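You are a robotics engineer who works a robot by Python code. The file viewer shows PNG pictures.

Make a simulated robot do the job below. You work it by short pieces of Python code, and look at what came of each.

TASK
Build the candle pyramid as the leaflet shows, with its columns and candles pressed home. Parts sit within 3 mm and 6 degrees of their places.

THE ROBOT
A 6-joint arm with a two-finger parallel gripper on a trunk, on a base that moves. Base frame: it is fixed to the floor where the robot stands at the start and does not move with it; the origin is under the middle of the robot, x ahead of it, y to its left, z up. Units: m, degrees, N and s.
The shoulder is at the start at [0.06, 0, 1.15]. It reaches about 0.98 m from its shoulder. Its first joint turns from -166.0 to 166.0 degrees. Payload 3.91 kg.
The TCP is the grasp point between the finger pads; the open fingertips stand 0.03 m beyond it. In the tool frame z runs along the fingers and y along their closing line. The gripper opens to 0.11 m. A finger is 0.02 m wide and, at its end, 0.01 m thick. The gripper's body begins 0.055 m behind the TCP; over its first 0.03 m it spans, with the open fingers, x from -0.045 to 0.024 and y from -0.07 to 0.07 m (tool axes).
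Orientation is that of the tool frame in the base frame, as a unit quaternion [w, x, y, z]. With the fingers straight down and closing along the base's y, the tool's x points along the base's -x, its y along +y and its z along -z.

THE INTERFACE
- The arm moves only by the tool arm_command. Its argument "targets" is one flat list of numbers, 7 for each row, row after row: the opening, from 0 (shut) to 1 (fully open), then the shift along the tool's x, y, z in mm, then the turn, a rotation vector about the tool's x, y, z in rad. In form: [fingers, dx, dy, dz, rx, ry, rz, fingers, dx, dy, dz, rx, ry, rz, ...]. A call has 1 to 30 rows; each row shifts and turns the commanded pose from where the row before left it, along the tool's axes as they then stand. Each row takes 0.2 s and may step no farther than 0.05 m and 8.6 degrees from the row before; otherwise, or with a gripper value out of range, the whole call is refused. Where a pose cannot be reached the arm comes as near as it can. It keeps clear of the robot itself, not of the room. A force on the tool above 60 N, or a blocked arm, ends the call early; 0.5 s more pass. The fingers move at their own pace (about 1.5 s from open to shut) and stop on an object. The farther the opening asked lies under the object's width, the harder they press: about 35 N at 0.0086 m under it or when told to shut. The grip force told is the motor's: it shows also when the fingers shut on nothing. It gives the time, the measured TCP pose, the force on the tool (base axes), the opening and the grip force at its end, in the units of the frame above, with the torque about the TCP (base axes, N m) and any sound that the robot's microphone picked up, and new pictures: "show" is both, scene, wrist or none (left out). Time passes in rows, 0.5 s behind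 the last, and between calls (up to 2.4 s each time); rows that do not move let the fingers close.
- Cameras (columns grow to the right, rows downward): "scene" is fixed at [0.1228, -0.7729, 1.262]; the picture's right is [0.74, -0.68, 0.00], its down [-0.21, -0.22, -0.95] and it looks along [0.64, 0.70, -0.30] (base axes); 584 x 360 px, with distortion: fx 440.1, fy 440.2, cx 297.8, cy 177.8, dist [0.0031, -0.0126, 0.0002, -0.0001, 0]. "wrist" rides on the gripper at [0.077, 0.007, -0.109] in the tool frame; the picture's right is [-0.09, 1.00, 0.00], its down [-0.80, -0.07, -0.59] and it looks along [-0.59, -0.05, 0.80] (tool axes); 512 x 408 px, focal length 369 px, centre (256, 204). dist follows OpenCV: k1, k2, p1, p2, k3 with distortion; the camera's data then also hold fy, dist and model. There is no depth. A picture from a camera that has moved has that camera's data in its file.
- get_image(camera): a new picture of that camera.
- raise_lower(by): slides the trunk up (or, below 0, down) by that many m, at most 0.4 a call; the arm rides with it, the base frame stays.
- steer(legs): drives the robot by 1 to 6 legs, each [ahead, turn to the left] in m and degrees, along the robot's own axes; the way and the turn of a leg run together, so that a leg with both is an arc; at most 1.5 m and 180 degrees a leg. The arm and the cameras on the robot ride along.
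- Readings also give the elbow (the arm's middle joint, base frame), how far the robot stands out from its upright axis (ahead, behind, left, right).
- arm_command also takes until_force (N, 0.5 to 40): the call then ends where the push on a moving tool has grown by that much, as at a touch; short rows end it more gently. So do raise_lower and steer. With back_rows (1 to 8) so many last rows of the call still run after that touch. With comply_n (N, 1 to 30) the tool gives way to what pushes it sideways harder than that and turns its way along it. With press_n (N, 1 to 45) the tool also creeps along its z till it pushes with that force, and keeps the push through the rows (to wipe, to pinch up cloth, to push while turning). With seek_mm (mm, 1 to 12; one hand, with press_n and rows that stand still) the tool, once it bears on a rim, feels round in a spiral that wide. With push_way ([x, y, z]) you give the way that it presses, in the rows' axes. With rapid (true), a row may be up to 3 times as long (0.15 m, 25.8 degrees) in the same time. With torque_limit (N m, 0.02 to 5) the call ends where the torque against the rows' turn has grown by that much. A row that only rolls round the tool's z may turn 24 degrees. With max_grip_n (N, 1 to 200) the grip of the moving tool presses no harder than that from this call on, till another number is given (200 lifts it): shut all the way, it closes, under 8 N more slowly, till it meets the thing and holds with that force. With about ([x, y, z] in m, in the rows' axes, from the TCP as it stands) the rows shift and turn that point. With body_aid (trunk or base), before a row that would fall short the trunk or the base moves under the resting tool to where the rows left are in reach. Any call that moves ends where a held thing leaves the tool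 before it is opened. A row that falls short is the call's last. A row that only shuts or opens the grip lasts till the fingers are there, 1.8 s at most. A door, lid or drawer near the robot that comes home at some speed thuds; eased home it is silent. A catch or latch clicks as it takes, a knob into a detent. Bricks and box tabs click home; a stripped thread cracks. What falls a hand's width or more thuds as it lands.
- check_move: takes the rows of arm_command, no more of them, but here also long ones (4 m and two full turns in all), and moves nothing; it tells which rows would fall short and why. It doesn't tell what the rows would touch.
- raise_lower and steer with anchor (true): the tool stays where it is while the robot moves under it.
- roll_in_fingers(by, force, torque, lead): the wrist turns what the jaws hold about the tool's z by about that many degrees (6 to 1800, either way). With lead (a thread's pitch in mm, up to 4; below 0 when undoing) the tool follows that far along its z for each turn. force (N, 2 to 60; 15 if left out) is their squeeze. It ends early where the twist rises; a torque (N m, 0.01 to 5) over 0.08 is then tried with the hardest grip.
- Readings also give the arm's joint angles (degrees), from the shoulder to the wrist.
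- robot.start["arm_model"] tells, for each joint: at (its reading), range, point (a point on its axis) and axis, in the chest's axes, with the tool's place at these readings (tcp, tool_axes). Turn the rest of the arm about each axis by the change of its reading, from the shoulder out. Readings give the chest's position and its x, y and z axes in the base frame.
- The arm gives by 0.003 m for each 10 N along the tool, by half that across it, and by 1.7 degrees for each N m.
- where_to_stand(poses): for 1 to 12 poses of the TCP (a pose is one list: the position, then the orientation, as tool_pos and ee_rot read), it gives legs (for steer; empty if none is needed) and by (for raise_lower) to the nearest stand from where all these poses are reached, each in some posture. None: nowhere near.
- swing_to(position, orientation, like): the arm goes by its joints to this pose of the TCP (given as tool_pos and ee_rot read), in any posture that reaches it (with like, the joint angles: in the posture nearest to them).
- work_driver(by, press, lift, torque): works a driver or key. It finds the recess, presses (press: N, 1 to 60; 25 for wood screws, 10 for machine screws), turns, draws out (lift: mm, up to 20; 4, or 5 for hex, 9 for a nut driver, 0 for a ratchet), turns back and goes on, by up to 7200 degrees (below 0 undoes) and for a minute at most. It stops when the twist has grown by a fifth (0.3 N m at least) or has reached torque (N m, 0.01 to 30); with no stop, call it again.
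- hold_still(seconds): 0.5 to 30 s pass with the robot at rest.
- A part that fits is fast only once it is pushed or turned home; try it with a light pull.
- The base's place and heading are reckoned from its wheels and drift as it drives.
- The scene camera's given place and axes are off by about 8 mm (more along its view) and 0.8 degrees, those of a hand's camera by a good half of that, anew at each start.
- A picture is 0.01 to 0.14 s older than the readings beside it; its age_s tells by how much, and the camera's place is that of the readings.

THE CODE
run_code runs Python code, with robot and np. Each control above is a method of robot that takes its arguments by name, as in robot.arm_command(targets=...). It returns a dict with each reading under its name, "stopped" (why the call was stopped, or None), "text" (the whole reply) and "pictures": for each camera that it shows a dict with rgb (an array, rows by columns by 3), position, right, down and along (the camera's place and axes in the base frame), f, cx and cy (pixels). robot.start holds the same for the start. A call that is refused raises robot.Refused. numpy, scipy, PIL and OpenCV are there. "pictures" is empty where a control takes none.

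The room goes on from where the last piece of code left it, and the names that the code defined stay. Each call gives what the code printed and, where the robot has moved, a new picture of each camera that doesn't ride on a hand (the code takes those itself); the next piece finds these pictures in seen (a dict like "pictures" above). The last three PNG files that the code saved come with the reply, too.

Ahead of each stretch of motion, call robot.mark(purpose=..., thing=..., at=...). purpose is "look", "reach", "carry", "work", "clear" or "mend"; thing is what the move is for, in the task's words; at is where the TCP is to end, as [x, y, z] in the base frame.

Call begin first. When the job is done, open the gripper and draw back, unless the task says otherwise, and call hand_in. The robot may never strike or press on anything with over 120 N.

Request:
begin()

```text
The code runs in /workdir/runs/start0.
time_s: 0.0
tool_pos: [0.4194, 0.0959, 1.1446]
ee_rot: [-0.001, 0.001, 1.0, 0.0]
wrist_force: [-0.4, 0.0, -0.4]
ft_torque: [0.02, 0.02, 0.01]
grip_width: 0.1098
gripper_force: 0.1
joint angles: [-14.8, 2.6, 0.0, 125.3, 0.0, 52.0, 14.8]
elbow: [0.1133, 0.0141, 1.5491]
trunk travel left (down, up): [-0.575, 0.035]
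robot x, y, heading: [0.0016, 0.0001, 0.2]
stands out: [0.472, 0.26, 0.263, 0.263]
chest position: [0.0001, 0.0002, 1.1492]
chest axes: [[1.0, 0.0, -0.0001], [0.0, 1.0, 0.0], [0.0001, 0.0, 1.0]]
at 0 s; pictures: scene
```

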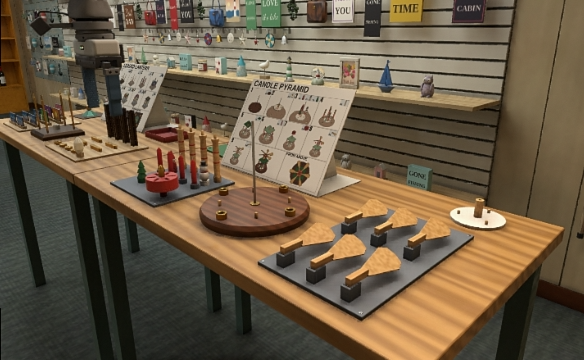

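```python
import numpy as np, cv2
from PIL import Image
print(robot.start.keys())
print(robot.start['arm_model'])
print(robot.start['text'])
s=robot.get_image(camera='scene'); w=robot.get_image(camera='wrist')
print(s.keys(), s['pictures'].keys())
for r in (s,w):
    for k,p in r['pictures'].items():
        print(k,{a:b for a,b in p.items() if a!='rgb'})
        im=Image.fromarray(p['rgb']); im.resize((im.width*3,im.height*3),Image.LANCZOS).save(k+'0.png')
```

```text
dict_keys(['stopped', 'text', 'time_s', 'tool_pos', 'ee_rot', 'wrist_force', 'ft_torque', 'grip_width', 'gripper_force', 'joint angles', 'elbow', 'trunk travel left (down, up)', 'robot x, y, heading', 'stands out', 'chest position', 'chest axes', 'pictures', 'arm_model'])
{'at': [-14.78, 2.63, 0.0, 125.34, -0.01, 52.03, 14.78], 'range': [[-164.0, 164.0], [-84.0, 118.0], [0.0, 0.0], [2.0, 147.0], [-164.0, 164.0], [-115.0, 115.0], [-172.0, 172.0]], 'point': [[0.0599, 0.0, -0.1598], [0.0599, 0.0, 0.0002], [0.0652, 0.0014, 0.12], [0.1142, 0.0143, 0.398], [0.2269, 0.044, 0.355], [0.4187, 0.0946, 0.2002], [0.4187, 0.0946, 0.1302]], 'axis': [[0.0001, 0.0, -1.0], [-0.2551, 0.9669, 0.0], [0.0, 0.0, 0.0], [-0.2551, 0.9669, 0.0], [0.7623, 0.2011, -0.6152], [-0.2552, 0.9669, -0.0001], [0.0001, 0.0, -1.0]], 'slides': [False, False, False, False, False, False, False], 'tcp': [0.4187, 0.0946, -0.0048], 'tool_axes': [[-1.0, 0.0, -0.0001], [0.0, 1.0, 0.0], [0.0001, 0.0, -1.0]]}
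time_s: 0.0
tool_pos: [0.4194, 0.0959, 1.1446]
ee_rot: [-0.001, 0.001, 1.0, 0.0]
wrist_force: [-0.4, 0.0, -0.4]
ft_torque: [0.02, 0.02, 0.01]
grip_width: 0.1098
gripper_force: 0.1
joint angles: [-14.8, 2.6, 0.0, 125.3, 0.0, 52.0, 14.8]
elbow: [0.1133, 0.0141, 1.5491]
trunk travel left (down, up): [-0.575, 0.035]
robot x, y, heading: [0.0016, 0.0001, 0.2]
stands out: [0.472, 0.26, 0.263, 0.263]
chest position: [0.0001, 0.0002, 1.1492]
chest axes: [[1.0, 0.0, -0.0001], [0.0, 1.0, 0.0], [0.0001, 0.0, 1.0]]
dict_keys(['stopped', 'text', 'taken', 'pictures']) dict_keys(['scene'])
scene {'position': array([ 0.1228, -0.7729,  1.262 ]), 'right': array([ 0.7378, -0.675 ,  0.    ]), 'down': array([-0.2055, -0.2247, -0.9525]), 'along': array([ 0.6429,  0.7028, -0.3045]), 'f': 440.1, 'cx': 297.8, 'cy': 177.8, 'fy': 440.2, 'dist': array([ 0.0031, -0.0126,  0.0002, -0.0001,  0.    ]), 'model': 'radial', 'age_s': 0.041}
wrist {'position': array([0.3419, 0.1013, 1.2514]), 'right': array([ 8.820e-02,  9.961e-01, -5.000e-04]), 'down': array([ 0.8024, -0.0707,  0.5927]), 'along': array([ 0.5903, -0.0527, -0.8055]), 'f': 368.7, 'cx': 256.0, 'cy': 204.0, 'age_s': 0.051}
at 0 s; pictures: scene0.png, wrist0.png
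```

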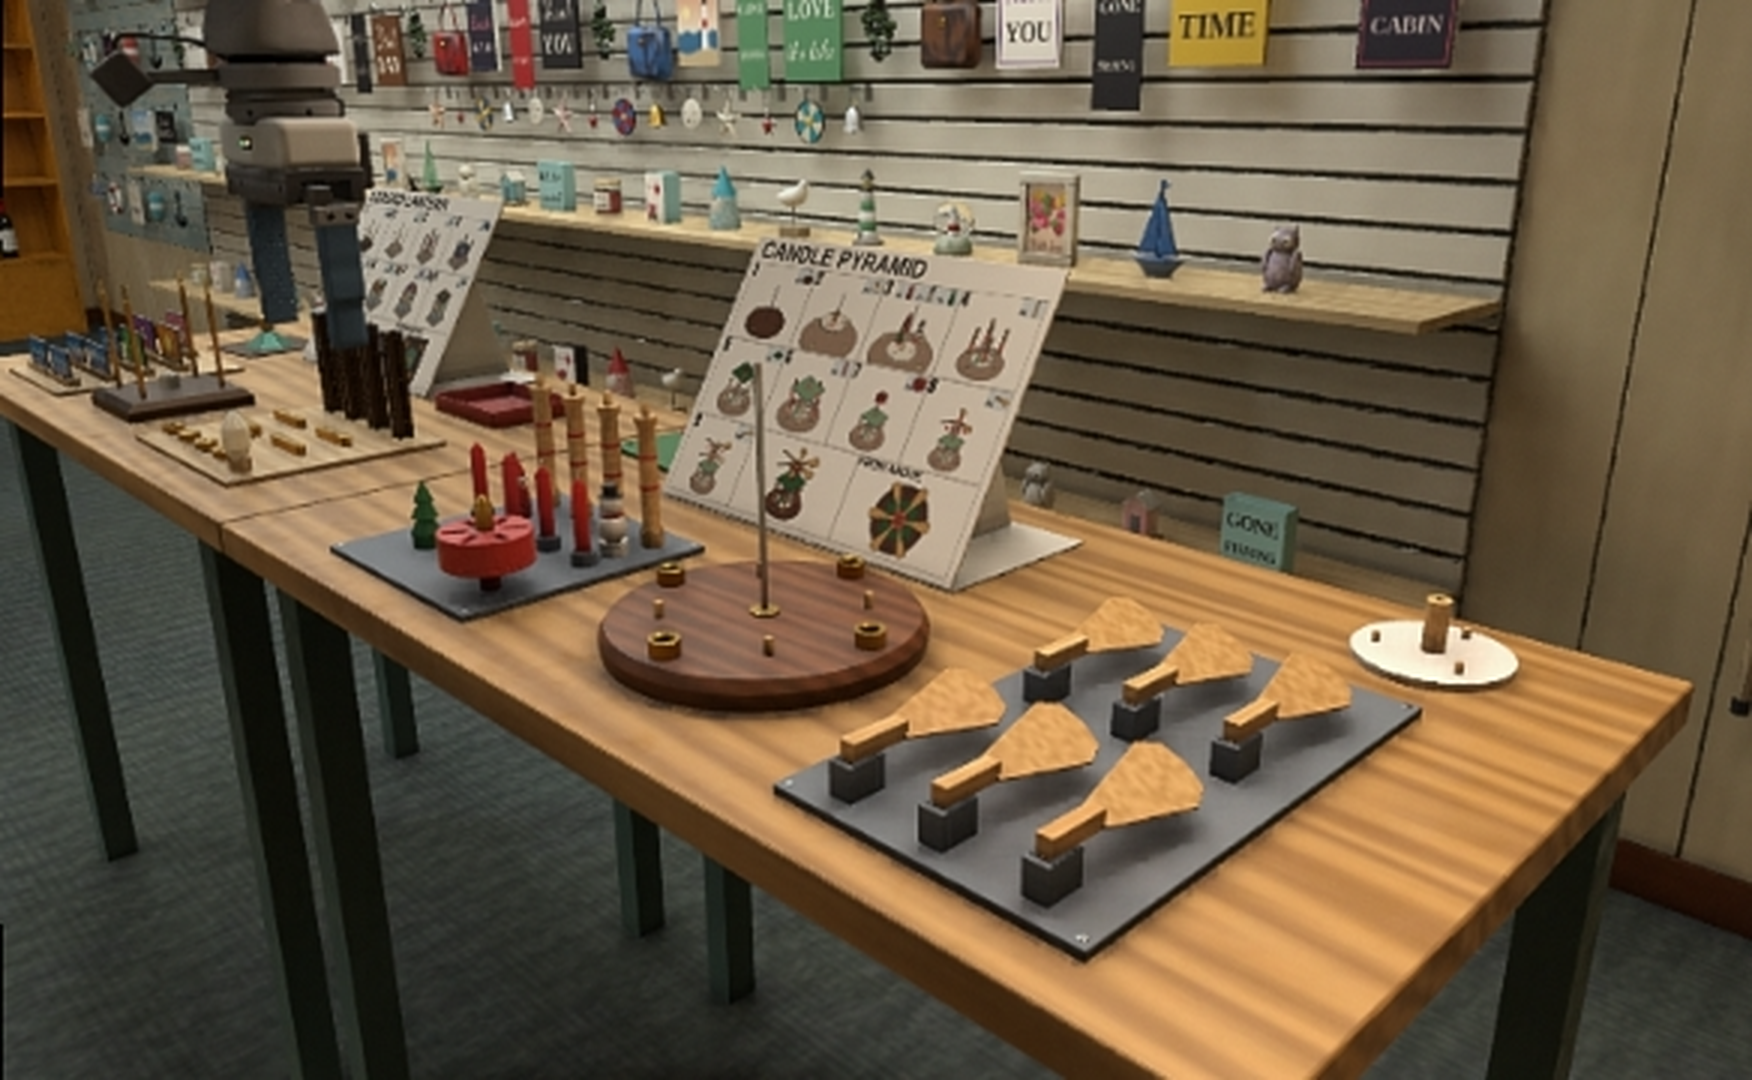

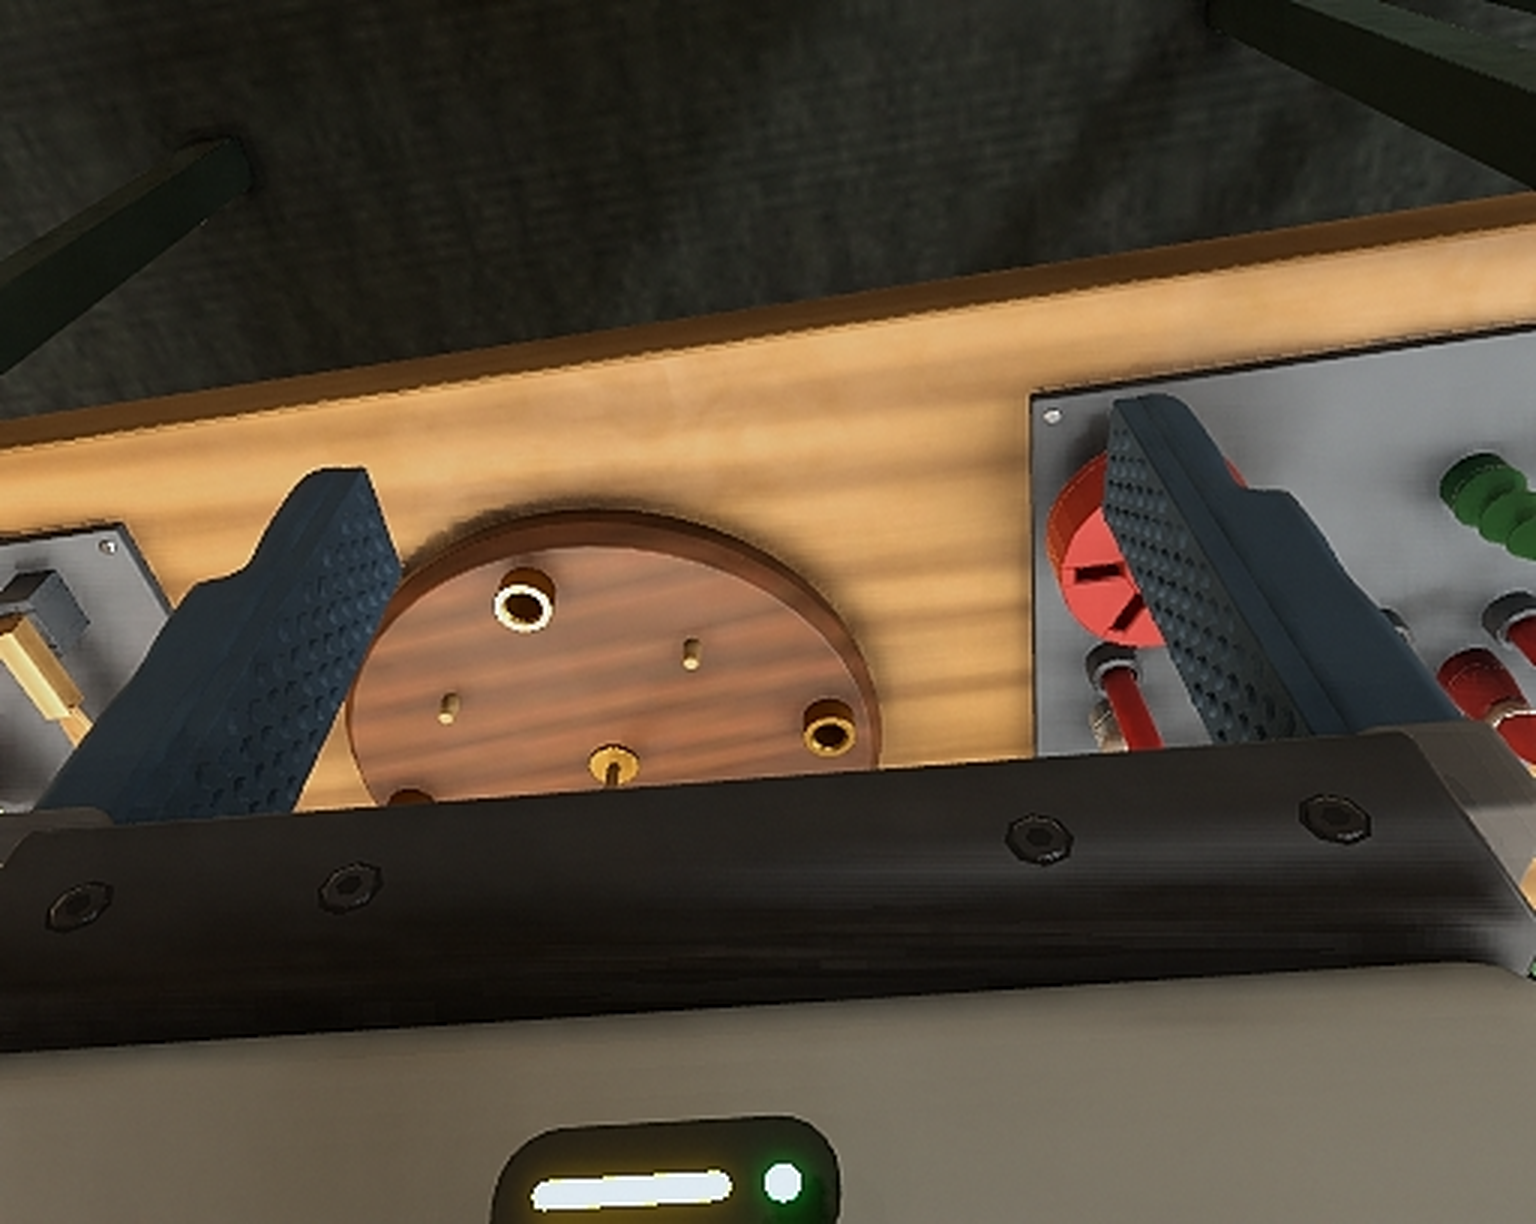

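```python
from scipy.spatial.transform import Rotation as Rot
def grab(cam,n=1):
    ps=[robot.get_image(camera=cam)['pictures'][cam] for i in range(n)]
    p=dict(ps[-1]); p['rgb']=np.mean([q['rgb'].astype(float) for q in ps],0).round().astype(np.uint8); return p
def crop(p,x0,y0,x1,y1,s,name,rot=False,grid=0,gamma=1):
    a=p['rgb'] if isinstance(p,dict) else p
    c=cv2.resize(a[y0:y1,x0:x1],None,fx=s,fy=s,interpolation=cv2.INTER_CUBIC)
    if gamma!=1: c=(255*(c/255.)**gamma).astype(np.uint8)
    c=np.ascontiguousarray(c)
    if grid:
        for x in range((x0//grid+1)*grid,x1,grid):
            X=int((x-x0+.5)*s); cv2.line(c,(X,0),(X,8),(0,255,255),1); cv2.putText(c,str(x),(X-10,20),0,0.4,(0,255,255),1)
        for y in range((y0//grid+1)*grid,y1,grid):
            Y=int((y-y0+.5)*s); cv2.line(c,(0,Y),(8,Y),(0,255,255),1); cv2.putText(c,str(y),(10,Y+4),0,0.4,(0,255,255),1)
    if rot: c=c[::-1,::-1]
    Image.fromarray(c).save(name); return c
def ray(p,u,v):
    x=(u-p['cx'])/p['f']; y=(v-p['cy'])/p.get('fy',p['f'])
    if 'dist' in p:
        x,y=cv2.undistortPoints(np.array([[[x,y]]],float),np.eye(3),np.array(p['dist']))[0,0]
    d=p['right']*x+p['down']*y+p['along']; return np.array(p['position']),d/np.linalg.norm(d)
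def onz(p,u,v,z):
    o,d=ray(p,u,v); return o+d*(z-o[2])/d[2]
def proj(p,X):
    X=np.atleast_2d(X)-p['position']; x=X@p['right']/(X@p['along']); y=X@p['down']/(X@p['along'])
    if 'dist' in p:
        k=p['dist']; r2=x*x+y*y; g=1+k[0]*r2+k[1]*r2*r2
        x,y=x*g+2*k[2]*x*y+k[3]*(r2+2*x*x), y*g+k[2]*(r2+2*y*y)+2*k[3]*x*y
    return np.c_[p['cx']+p['f']*x,p['cy']+p.get('fy',p['f'])*y].squeeze()
def tri(obs):
    A=np.zeros((3,3));b=np.zeros(3)
    for p,u,v in obs:
        o,d=ray(p,u,v); M=np.eye(3)-np.outer(d,d); A+=M;b+=M@o
    X=np.linalg.solve(A,b); return X,[np.round(proj(p,X)-[u,v],1) for p,u,v in obs]
np.set_printoptions(precision=4,suppress=True,linewidth=150)
S0=grab('scene',12); W0=grab('wrist',6)
crop(S0,215,70,365,205,9,'a.png',grid=10)
crop(S0,100,110,320,245,7,'b.png',grid=10)
crop(S0,250,185,520,325,6,'c.png',grid=10)
f=lambda u,v:((u+.5)/3-.5,(v+.5)/3-.5)
for n,a,b in [('shaft foot',(764,610),(613,765)),('cupA',(664,638),(523,607)),('cupB',(670,568),(828,733)),('trayL corner',(464,612),(1030,396)),('screwR',(788,785),(108,547))]:
    print(n,tri([(S0,*f(*a)),(W0,*f(*b))]))
```

```text
shaft foot (array([ 0.6888, -0.0009,  0.8929]), [array([-1.3,  1.5]), array([-0.5,  3.3])])
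cupA (array([ 0.5888, -0.0176,  0.9038]), [array([-1. ,  0.9]), array([-0.3,  2.4])])
cupB (array([0.6669, 0.0968, 0.9065]), [array([-1.6,  1.7]), array([-0.5,  4.4])])
trayL corner (array([0.5273, 0.179 , 0.8836]), [array([-1.6,  0.9]), array([-0.8,  3.7])])
screwR (array([ 0.5652, -0.1924,  0.8679]), [array([ 0., -0.]), array([ 0. , -0.1])])
at 0 s; pictures: a.png, b.png, c.png
```

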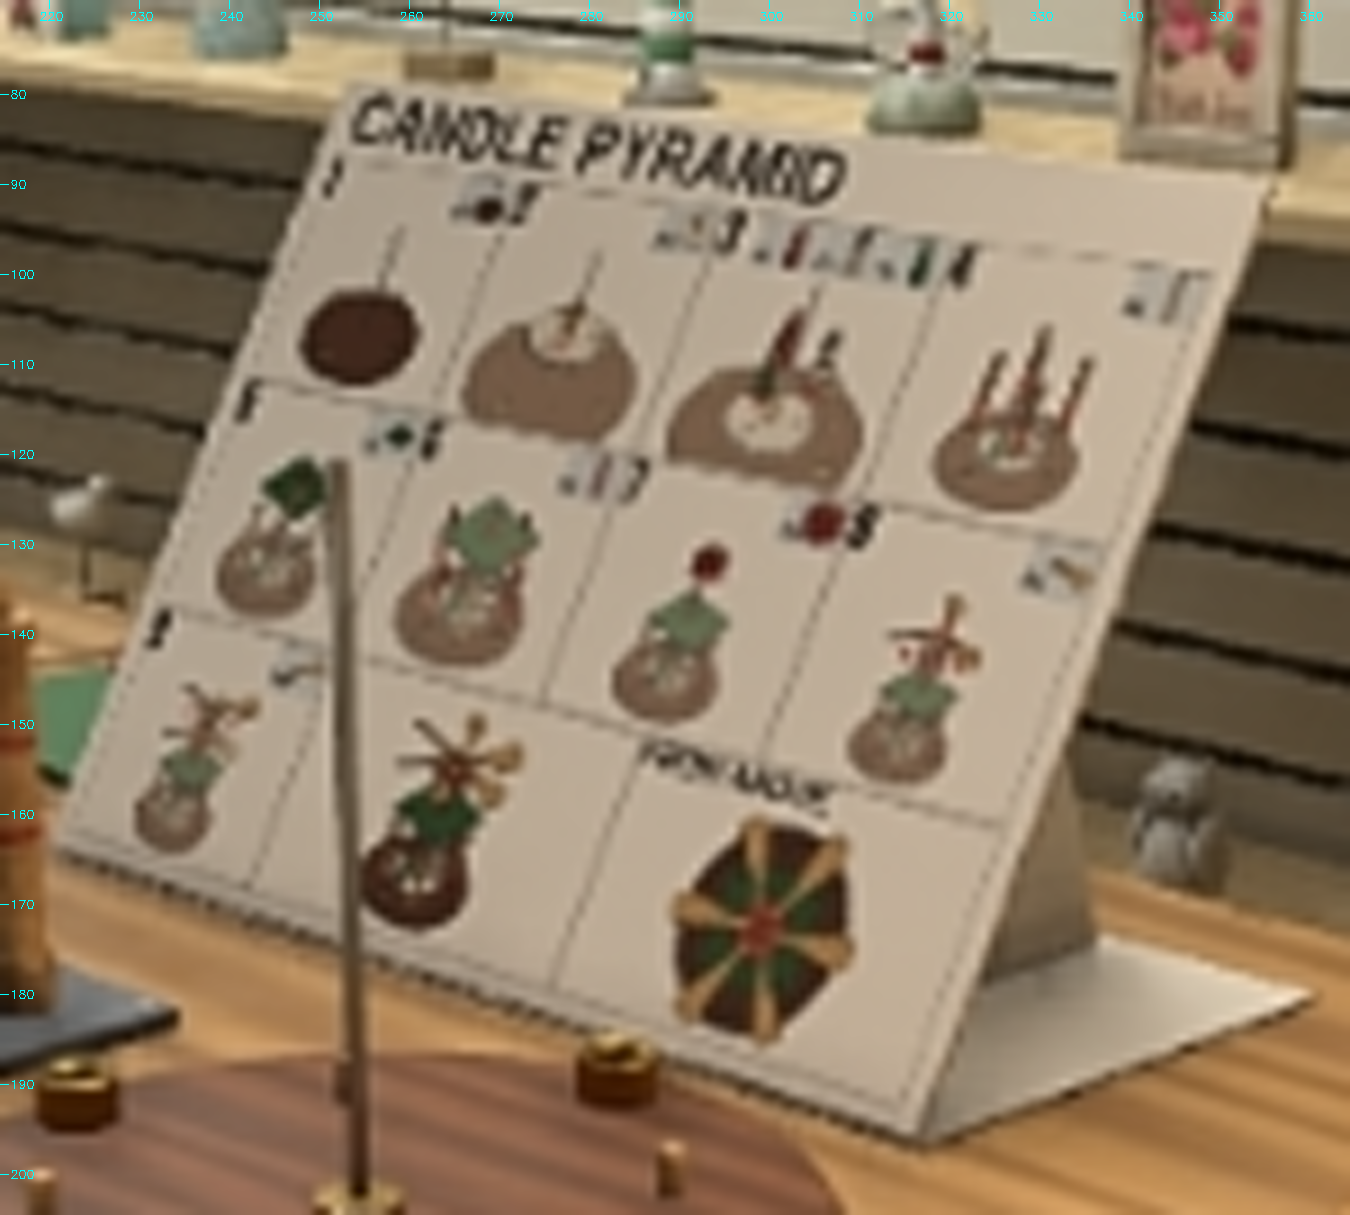

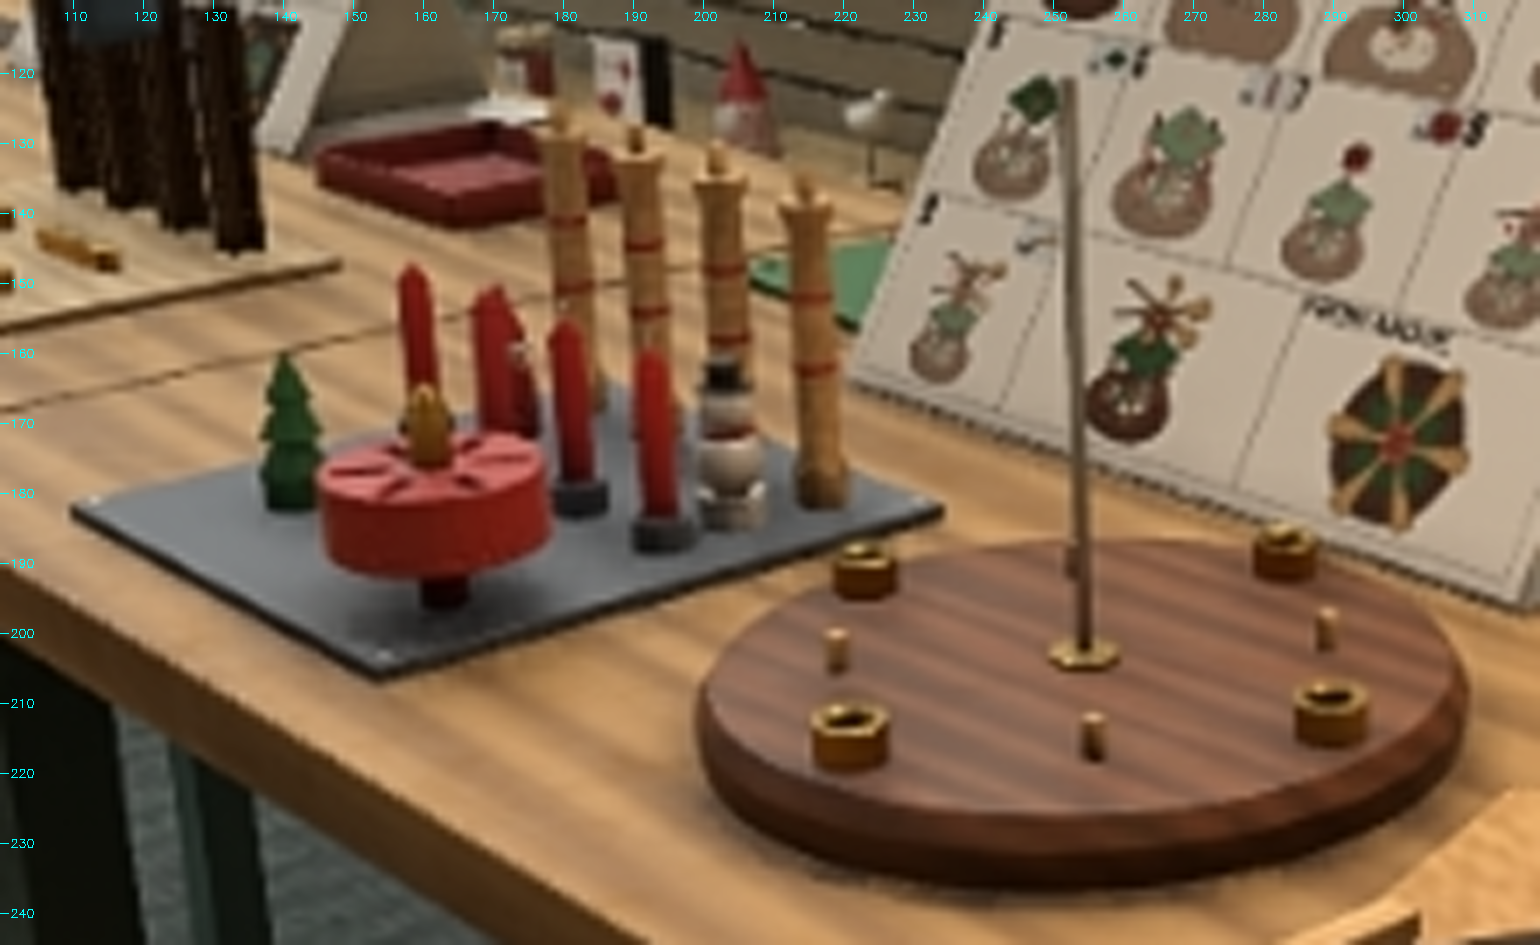

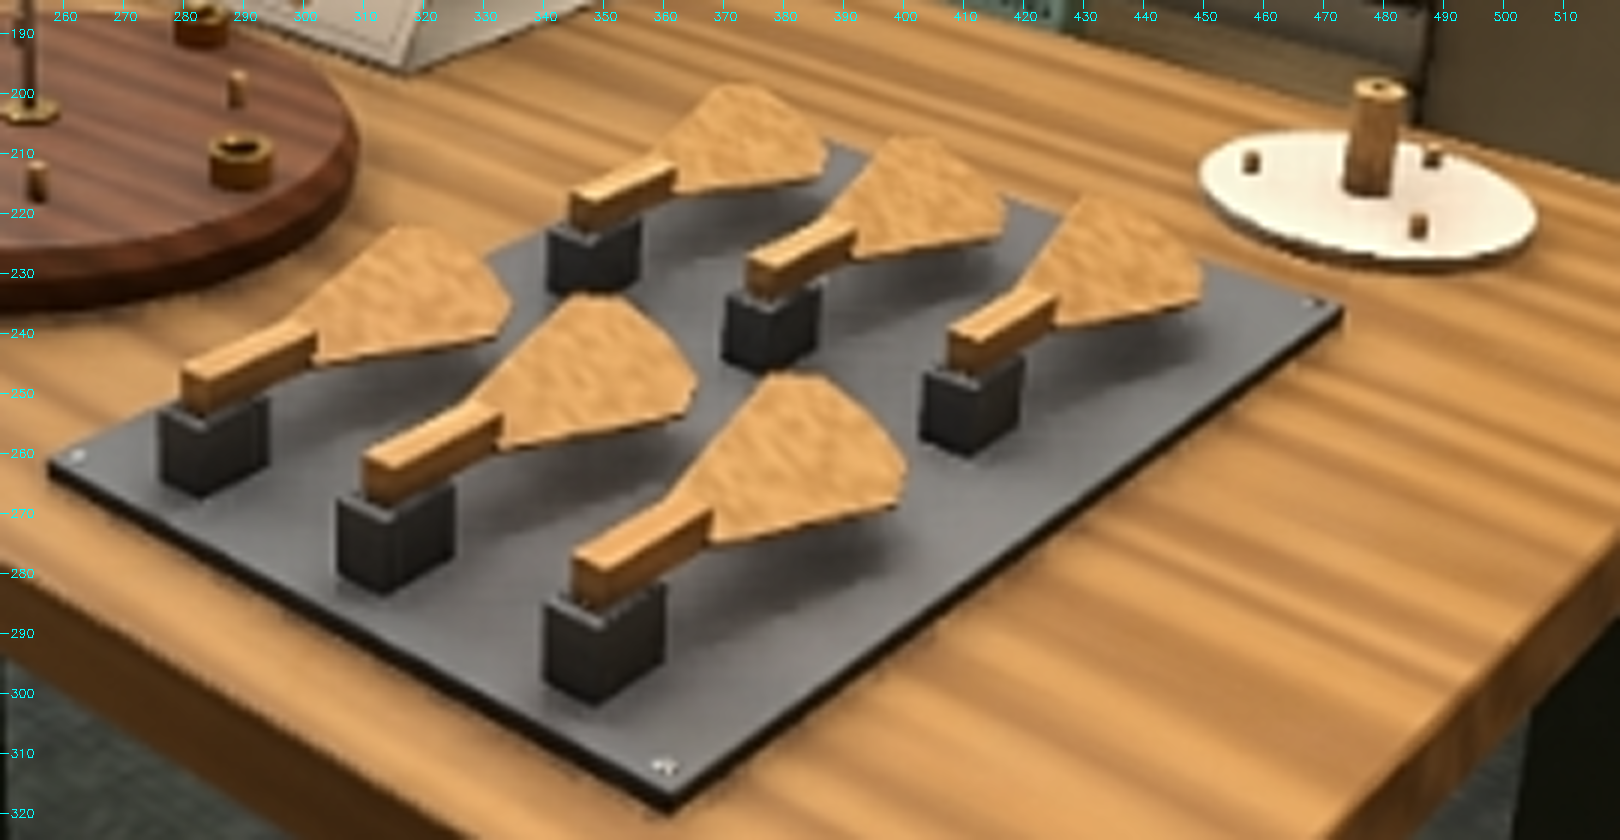

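```python
zt=0.868
for n,u,v,z in [('leaf BL',221,164.5,zt),('leaf BR',317,196,zt),('leaf back',360,180,zt),('plate c',477.5,216,zt+.005),('trayR c1',257.5,262,zt+.004),('trayR c2',361,317,zt+.004),('trayR c3',473,236,zt+.004),
  ('trayL c1',110,182.5,zt+.004),('trayL c2',153.5,204.5,zt+.004),('trayL c3',234,182,zt+.004),('table corner',564,228,zt),('table front',73,175,zt),('table front2',340,359,zt),('green',206,148,zt+.004),('tree',141,181,zt+.004),('hub',163,195,zt+.004),('col',217,181,zt+.004),('snow',204.5,184,zt+.004),('cand',194.5,187,zt+.004),('shaft',254.3,203,zt+.02)]:
    print(n,onz(S0,u,v,z))
# shaft top
o,d=ray(S0,252,121); X=onz(S0,254.3,203,zt+.02); t=np.linalg.norm((X-o)[:2])/np.linalg.norm(d[:2]); print('shaft top',o+d*t)
for (u,v),(u2,v2) in [((214.5,134.5),(217,181)),((193,159.5),(194.5,187)),((140,160),(141,181)),((202.5,161.5),(204.5,184)),((160.3,164.5),(163,195)),((479,199),(477.5,216))]:
    o,d=ray(S0,u,v); X=onz(S0,u2,v2,zt+.004); t=np.linalg.norm((X-o)[:2])/np.linalg.norm(d[:2]); print('top',o+d*t)
for u,v,yy in [(356,90,onz(S0,317,196,zt)[1]),(253,79,onz(S0,221,164.5,zt)[1])]:
    o,d=ray(S0,u,v); print('leaf top',o+d*(yy-o[1])/d[1])
crop(S0,0,80,240,200,7,'a.png',grid=10)
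```

```text
leaf BL [0.8664 0.4094 0.868 ]
leaf BR [ 0.8865 -0.0121  0.868 ]
leaf back [ 1.0734 -0.0005  0.868 ]
plate c [ 1.0536 -0.3632  0.873 ]
trayR c1 [ 0.5524 -0.1946  0.872 ]
trayR c2 [ 0.5632 -0.4285  0.872 ]
trayR c3 [ 0.9469 -0.4064  0.872 ]
trayL c1 [0.5268 0.4522 0.872 ]
trayL c2 [0.5412 0.2073 0.872 ]
trayL c3 [0.7869 0.2202 0.872 ]
table corner [ 1.1395 -0.5168  0.868 ]
table front [0.4759 0.6122 0.868 ]
table front2 [ 0.4787 -0.4642  0.868 ]
green [0.94   0.6225 0.872 ]
tree [0.597  0.4064 0.872 ]
hub [0.5896 0.2552 0.872 ]
col [0.7564 0.2604 0.872 ]
snow [0.7161 0.2609 0.872 ]
cand [0.6824 0.2568 0.872 ]
shaft [0.7043 0.0153 0.888 ]
shaft top [0.7049 0.0149 1.0836]
top [0.757  0.26   1.0066]
top [0.6837 0.2561 0.9497]
top [0.6004 0.405  0.9336]
top [0.715  0.2615 0.9371]
top [0.5903 0.2548 0.9541]
top [ 1.0554 -0.3607  0.9132]
leaf top [ 1.0259 -0.0121  1.1297]
leaf top [1.0059 0.4094 1.1315]
at 0 s; pictures: a.png
```

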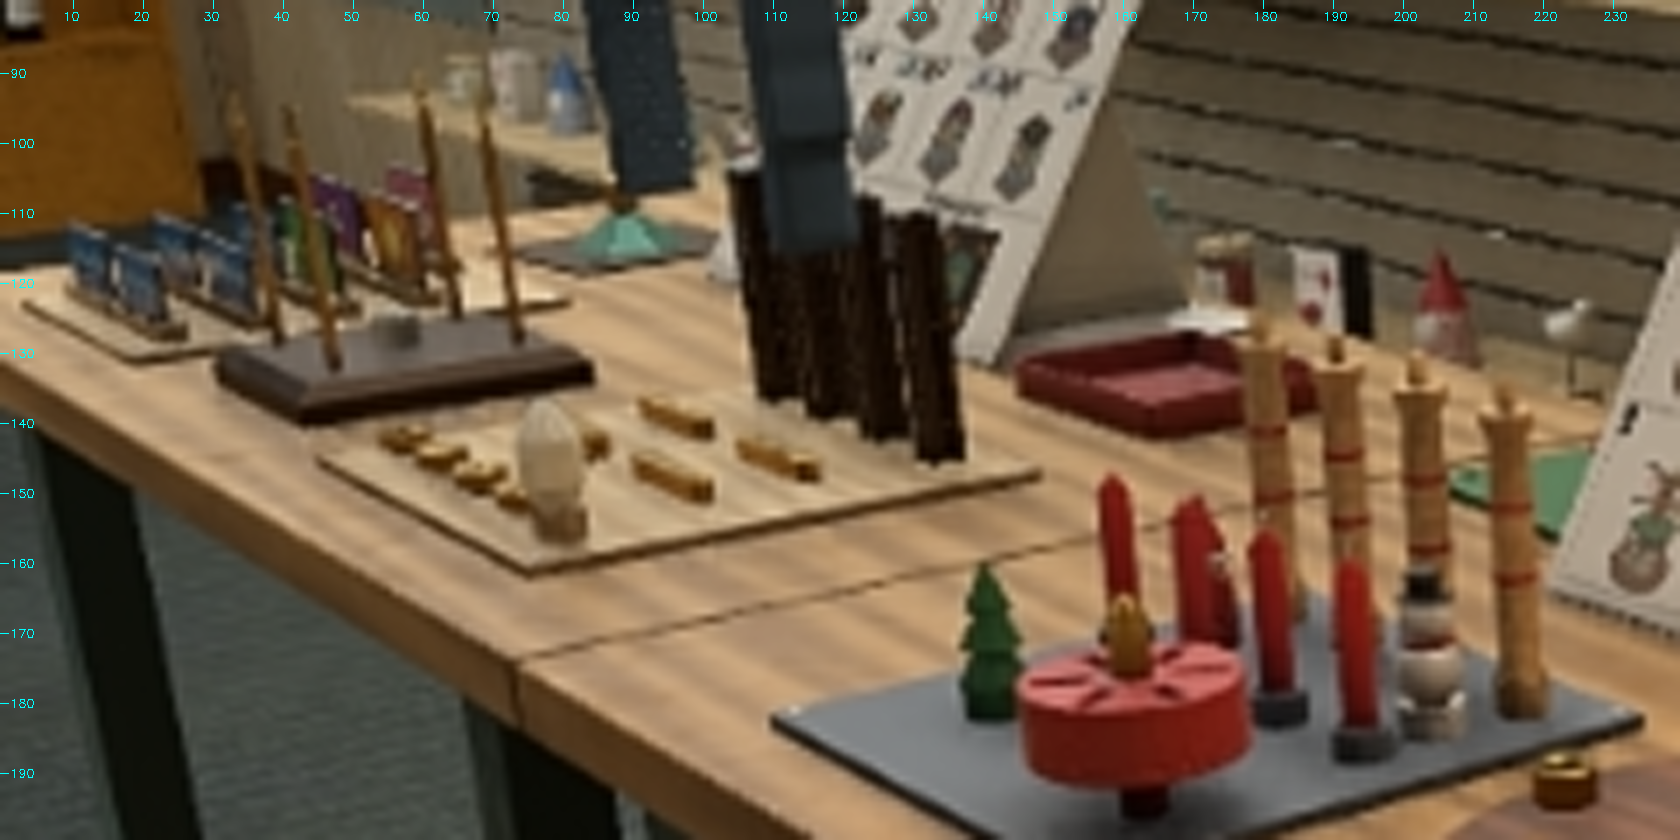

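```python
from scipy.optimize import least_squares
from scipy.spatial.transform import Slerp
AM=robot.start['arm_model']
JI=[0,1,3,4,5,6]
def fk(q,links=False):
    R=np.eye(3);t=np.zeros(3);pts=[]
    for k,i in enumerate(JI):
        a=np.array(AM['axis'][i]);a=a/np.linalg.norm(a);p=np.array(AM['point'][i])
        pts.append(R@p+t)
        Ri=Rot.from_rotvec(a*np.radians(q[k]-AM['at'][i])).as_matrix()
        t=R@(p-Ri@p)+t;R=R@Ri
    P=R@np.array(AM['tcp'])+t;RR=R@np.array(AM['tool_axes']).T
    return (P,RR,pts) if links else (P,RR)
def q2R(q): return Rot.from_quat([q[1],q[2],q[3],q[0]]).as_matrix()
def R2q(R):
    q=Rot.from_matrix(R).as_quat(); return [float(q[3]),float(q[0]),float(q[1]),float(q[2])]
def chest(r): return np.array(r['chest position']),np.array(r['chest axes']).T
def ik(P,R,q0,ch):
    Pc=ch[1].T@(P-ch[0]);Rc=ch[1].T@R
    def f(q):
        p,r=fk(q); return np.r_[(p-Pc)*5,Rot.from_matrix(r@Rc.T).as_rotvec(),(q-q0)*1e-5]
    s=least_squares(f,q0,method='lm'); return s.x,np.linalg.norm(s.fun[:6])
def Rz(a): return Rot.from_euler('z',a,degrees=True).as_matrix()
RD=np.diag([-1.,1,-1])
def ori(az=0,tilt=0,roll=0):
    # fingers lean by tilt toward azimuth az; roll 0: camera behind/below, roll 180: camera above
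    return Rz(az)@Rot.from_euler('y',-tilt,degrees=True).as_matrix()@RD@Rz(roll)
last=robot.start
ST=dict(p=np.array(last['tool_pos']),R=q2R(last['ee_rot']),g=1.0)
def path(wps,v=0.04,w=7.0,blend=0.03,p0=None,R0=None,vend=0.25):
    p0=ST['p'] if p0 is None else p0; R0=ST['R'] if R0 is None else R0
    Ps=[p0]+[np.array(a[0],float) for a in wps]; Rs=[R0]
    for a in wps: Rs.append(Rs[-1] if a[1] is None else a[1])
    L=[max(np.linalg.norm(Ps[i+1]-Ps[i])/v,np.degrees(Rot.from_matrix(Rs[i].T@Rs[i+1]).magnitude())/w,1e-3) for i in range(len(wps))]
    s=np.r_[0,np.cumsum(L)]; sl=Slerp(s,Rot.from_matrix(np.array(Rs)))
    Pa=np.array(Ps); pos=lambda u:np.array([np.interp(u,s,Pa[:,k]) for k in range(3)]).T
    T=s[-1]; 
    n=max(1,int(np.ceil(T)))
    while True:
        sp=np.minimum(1,np.minimum((np.arange(n)+1)/2.5,(n-np.arange(n)-1)/2.5+vend))
        if sp.sum()>=T: break
        n+=1
    u=np.cumsum(sp)/sp.sum()*T; out=[]
    for x in u:
        h=min(blend/v,x,T-x); xs=np.clip(x+h*np.linspace(-1,1,9),0,T)
        out.append((pos(xs).mean(0),sl(xs).mean().as_matrix()))
    return out
def rows_of(pp,g=None,p0=None,R0=None):
    p=ST['p'] if p0 is None else p0;R=ST['R'] if R0 is None else R0;rows=[]
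    gs=[ST['g'] if g is None else g]*len(pp) if (g is None or np.isscalar(g)) else g
    for (P,Q),gg in zip(pp,gs):
        rows.append([float(gg)]+list(map(float,R.T@(P-p)*1000))+list(map(float,Rot.from_matrix(R.T@Q).as_rotvec())));p,R=P,Q
    return rows
def qnow(): return np.array(last['joint angles'])[JI]
def sim(pp,q=None,ch=None,show=True):
    q=qnow() if q is None else q; ch=chest(last) if ch is None else ch; Q=[q];E=[]
    for P,R in pp:
        q,e=ik(P,R,q,ch);Q.append(q);E.append(e)
    Q=np.array(Q)
    if show: print('n',len(pp),'maxerr %.4f'%max(E),'max step',np.abs(np.diff(Q,axis=0)).max(0).round(0),'\n min',Q.min(0).round(0),'max',Q.max(0).round(0),'end',Q[-1].round(0),'min|q5| %.0f'%np.abs(Q[:,4]).min())
    return Q
LOG=[]
def upd(r):
    global last
    last=r; LOG.append({k:v for k,v in r.items() if k!='pictures'})
def meas(): return np.array(last['tool_pos']),q2R(last['ee_rot'])
def sync(): ST['p'],ST['R']=meas()
def rep():
    p,R=meas(); print('t',last['time_s'],'pos',p,'err mm',((p-ST['p'])*1000).round(1),'rot',np.degrees(Rot.from_matrix(R@ST['R'].T).as_rotvec()).round(2),'F',last['wrist_force'],'T',last['ft_torque'],'w',last['grip_width'],last['gripper_force'],'q',qnow(),'stop',last['stopped'])
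    ex=[l for l in last['text'].split('\n') if not l.startswith(('time_s','tool_pos','ee_rot','wrist_force','ft_torque','grip_width','gripper_force','joint angles','elbow','trunk travel','robot x','stands out','chest '))]
    if ex: print('  ',' | '.join(ex))
def run(pp,g=None,**kw):
    rows=rows_of(pp,g)
    for i in range(0,len(rows),30):
        ch=rows[i:i+30]
        r=robot.arm_command(targets=[x for a in ch for x in a],**kw); upd(r)
        ST['p'],ST['R']=pp[i+len(ch)-1]; ST['g']=ch[-1][0]
        rep()
        if r['stopped']: sync(); break
    return r
def go(wps,g=None,v=0.04,w=7.0,blend=0.03,**kw): return run(path(wps,v,w,blend),g,**kw)
PICS={}
def snap(name,n=4,cam='wrist'):
    p=grab(cam,n); p['tcp'],p['R']=meas(); p['last']=LOG[-1] if LOG else None; PICS[name]=p; return p
def full(p,name,s=3,**k): return crop(p,0,0,p['rgb'].shape[1],300 if p['rgb'].shape[1]==512 else 360,s,name,**k)
W0['tcp'],W0['R']=meas(); PICS['w0']=W0
print([onz(W0,*f(*a),0.865) for a in [(0,450),(768,335),(1535,222)]])
print(fk(qnow()))
print(robot.where_to_stand(poses=[[1.04,-0.37,0.9]+R2q(ori(-24,50))]))
print(robot.where_to_stand(poses=[[1.0,0.55,0.9]+R2q(ori(0,0))])['text'])
ch=(np.array([0.17,0,1.149]),np.eye(3))
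for P,R in [((1.04,-0.37,0.9),ori(-24,50)),((0.69,0,0.93),ori(-24,50)),((0.69,0,1.15),ori(-24,50)),((0.744,0.19,1.15),ori(0,33))]:
    print(ik(np.array(P),R,qnow(),ch))
```

```text
[array([ 0.5197, -0.2168,  0.865 ]), array([0.4992, 0.0868, 0.865 ]), array([0.4818, 0.3533, 0.865 ])]
(array([ 0.419 ,  0.0949, -0.0044]), array([[-1.    ,  0.0001,  0.0018],
       [ 0.0001,  1.    ,  0.0006],
       [-0.0018,  0.0006, -1.    ]]))
{'stopped': None, 'text': 'legs: [[0.0, -14.0], [0.3092, 0.0], [0.0, 14.0]]\nby: 0.0', 'legs': [[0.0, -14.0], [0.3092, 0.0], [0.0, 14.0]], 'by': 0.0, 'pictures': {}}
legs: [[0.0, 26.6], [0.5031, 0.0], [0.0, -26.6]]
by: -0.2
(array([24.66  , 78.122 , 43.6599,  3.4761,  8.2405, -3.8749]), np.float64(1.5258879985339875e-06))
(array([-11.4136,  39.8976, 140.1585,  35.3926, -50.0403,   0.0289]), np.float64(1.0616118578964555e-06))
(array([ -11.4185,    3.4069,  137.7506, -100.609 ,   26.8505,  126.4125]), np.float64(4.345740446083027e-06))
(array([-25.2801,  14.2571, 115.1398, -34.7375,  24.0989,  53.933 ]), np.float64(1.4683506330691115e-06))
at 0 s; pictures: scene
```

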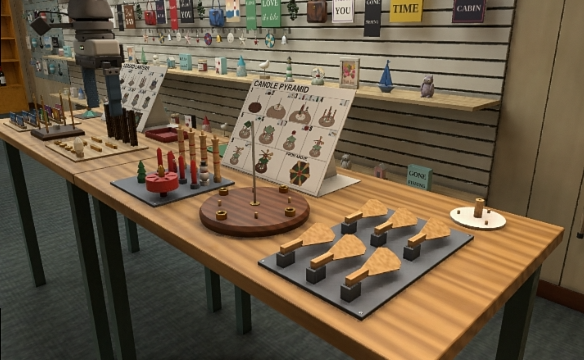

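```python
robot.mark(purpose='reach',thing='candle pyramid parts on the table',at=[0.61,0.096,1.145])
r=robot.steer(legs=[[0.19,0]]); upd(r); print(r['text']); sync()
p=snap('w1'); full(p,'a.png',rot=True)
```

```text
time_s: 1.9
tool_pos: [0.6093, 0.0965, 1.1455]
ee_rot: [-0.001, 0.0, 1.0, 0.0]
wrist_force: [0.4, 0.4, 0.7]
ft_torque: [0.02, -0.01, -0.04]
grip_width: 0.1098
gripper_force: 0.0
joint angles: [-14.8, 2.6, 0.0, 125.3, 0.0, 52.1, 14.8]
elbow: [0.3043, 0.0156, 1.5459]
trunk travel left (down, up): [-0.575, 0.035]
robot x, y, heading: [0.1944, 0.0019, -0.0]
stands out: [0.472, 0.26, 0.263, 0.263]
chest position: [0.191, 0.0012, 1.1495]
chest axes: [[1.0, 0.0013, 0.0004], [-0.0013, 1.0, 0.0], [-0.0004, 0.0, 1.0]]
at 2 s; pictures: scene, a.png
```

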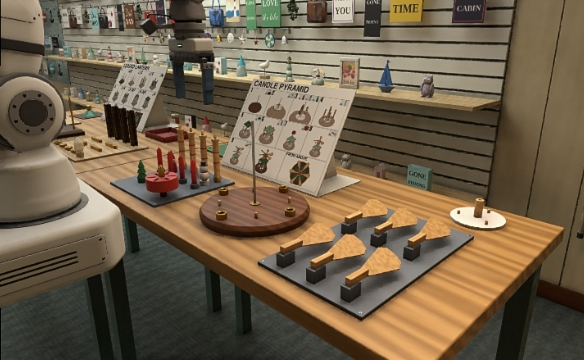

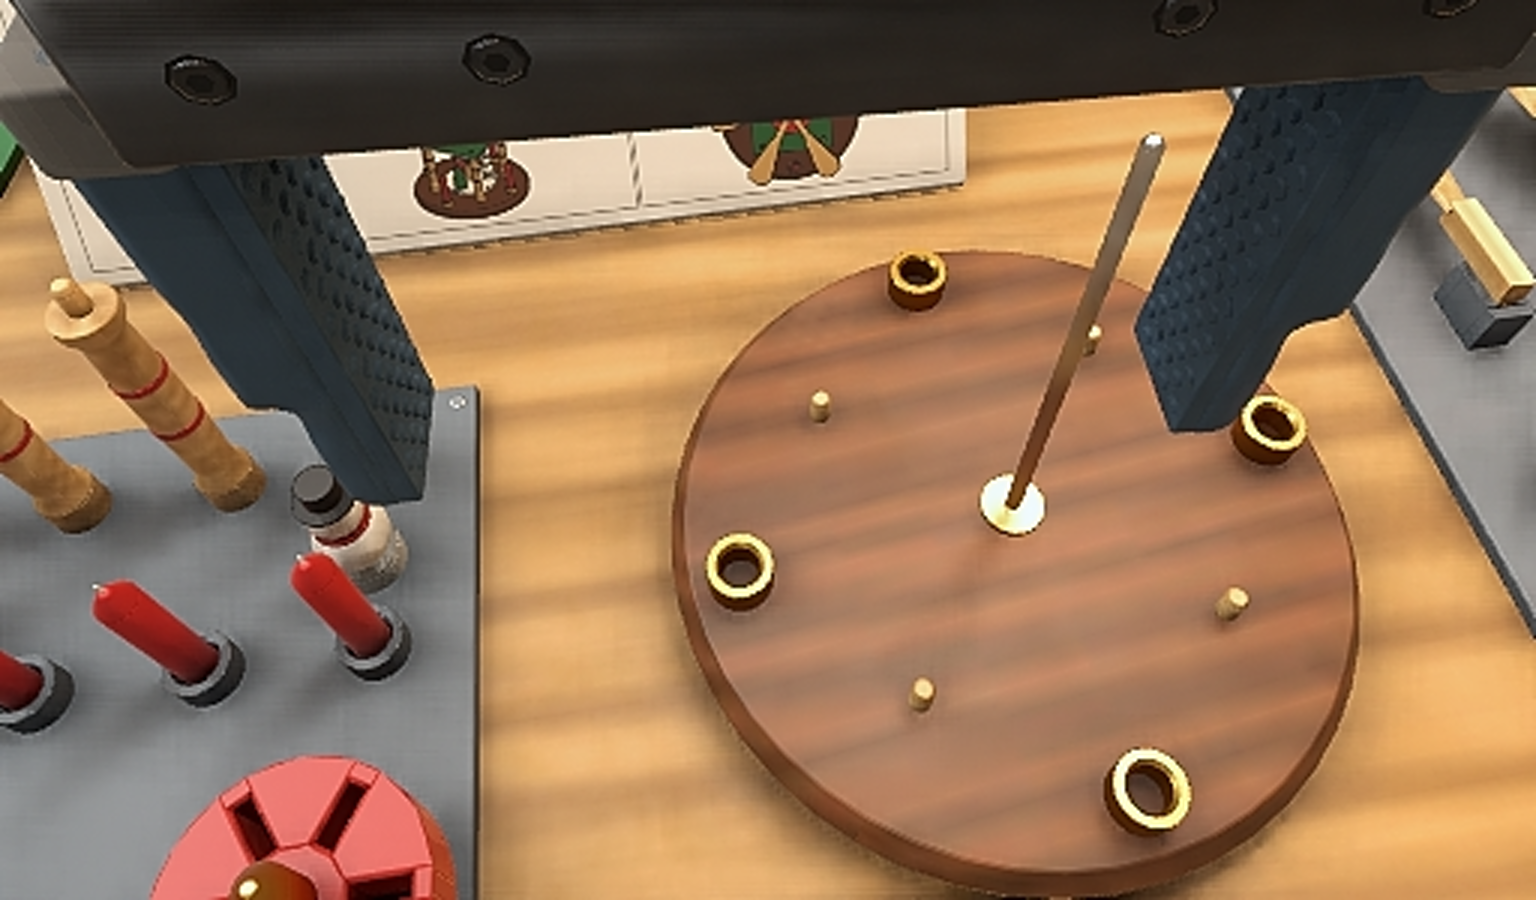

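```python
pp=path([((0.72,0.21,1.15),ori(3,35,5))]); Q=sim(pp)
robot.mark(purpose='look',thing='leaflet',at=[0.72,0.21,1.15])
run(pp)
p=snap('leaf1',8); full(p,'a.png',rot=True)
```

```text
n 7 maxerr 0.0000 max step [ 3.  2.  1. 12.  7. 14.] 
 min [-30.   3. 122. -44.  22.  15.] max [-15.  10. 125.   0.  52.  70.] end [-30.  10. 122. -44.  22.  70.] min|q5| 22
t 3.8 pos [0.7193 0.2099 1.1492] err mm [-0.7 -0.1 -0.8] rot [-0.05  0.12  0.18] F [0.4, 0.1, -0.1] T [-0.01, 0.02, 0.02] w 0.1098 0.0 q [-30.   10.  122.1 -44.1  21.9  69.5] stop None
   joints allow a turn about the tool's z of: [100.0, -240.0]
at 4 s; pictures: scene, a.png
```

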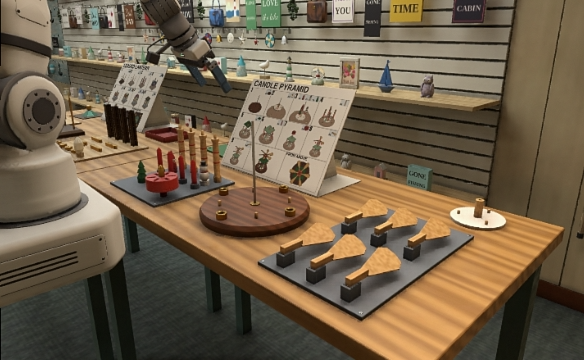

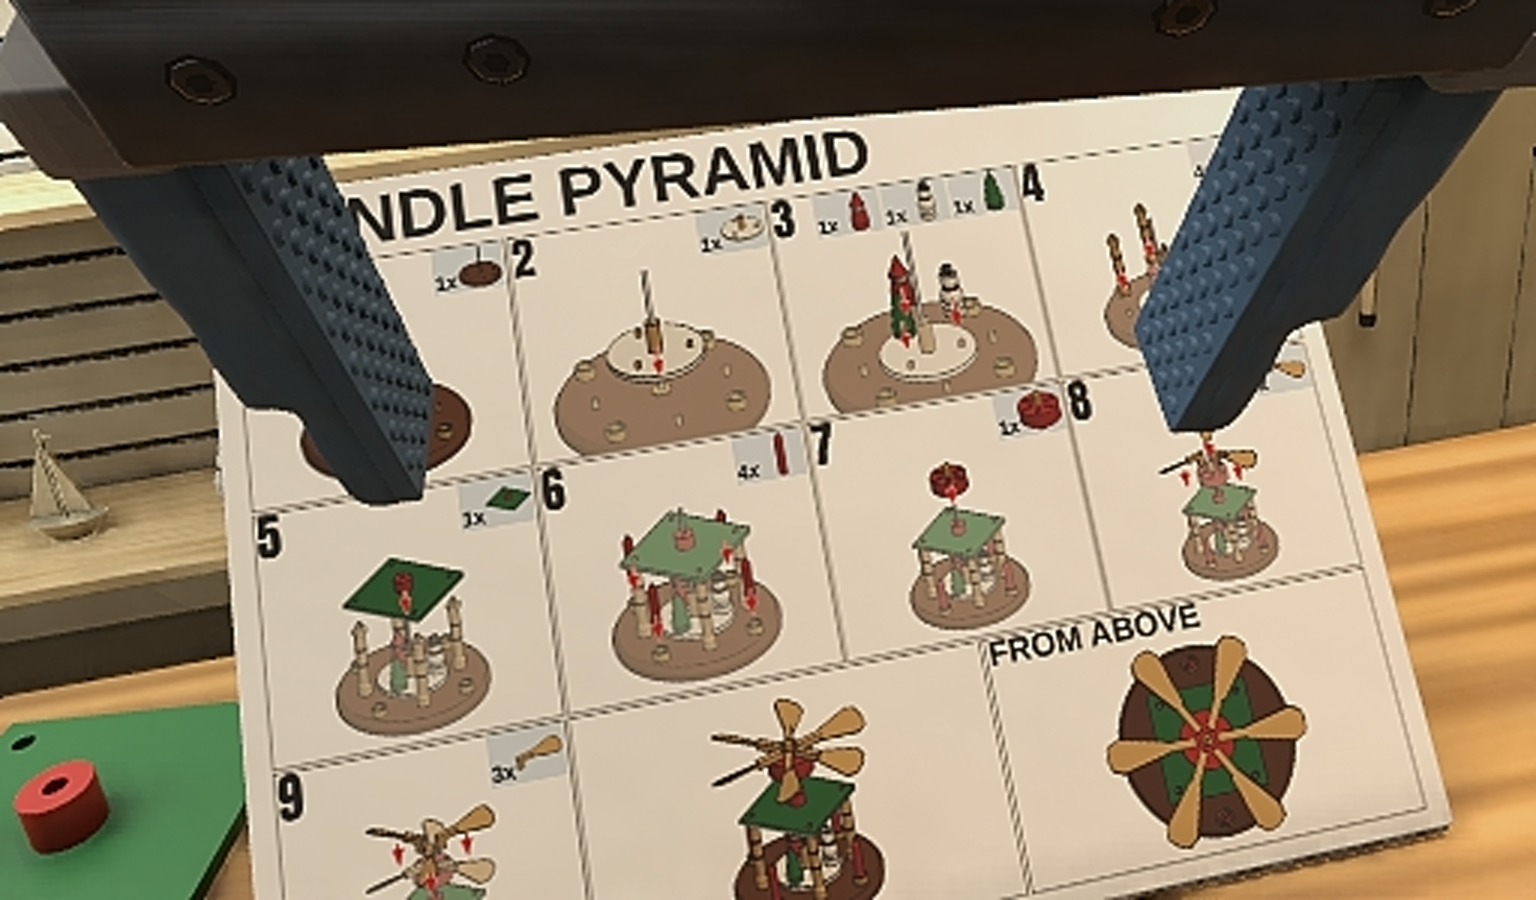

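```python
def rc(p,X0,Y0,X1,Y1,s,name,**k):
    # crop by coordinates of the rotated 3x view
    return crop(p,int(512-X1/3),int(300-Y1/3),int(512-X0/3),int(300-Y0/3),s,name,rot=True,**k)
p=PICS['leaf1']
rc(p,520,150,1080,470,8,'a.png')
rc(p,280,420,1060,760,6,'b.png')
rc(p,660,400,1360,900,6,'c.png')
```

```text
at 4 s; pictures: a.png, b.png, c.png
```

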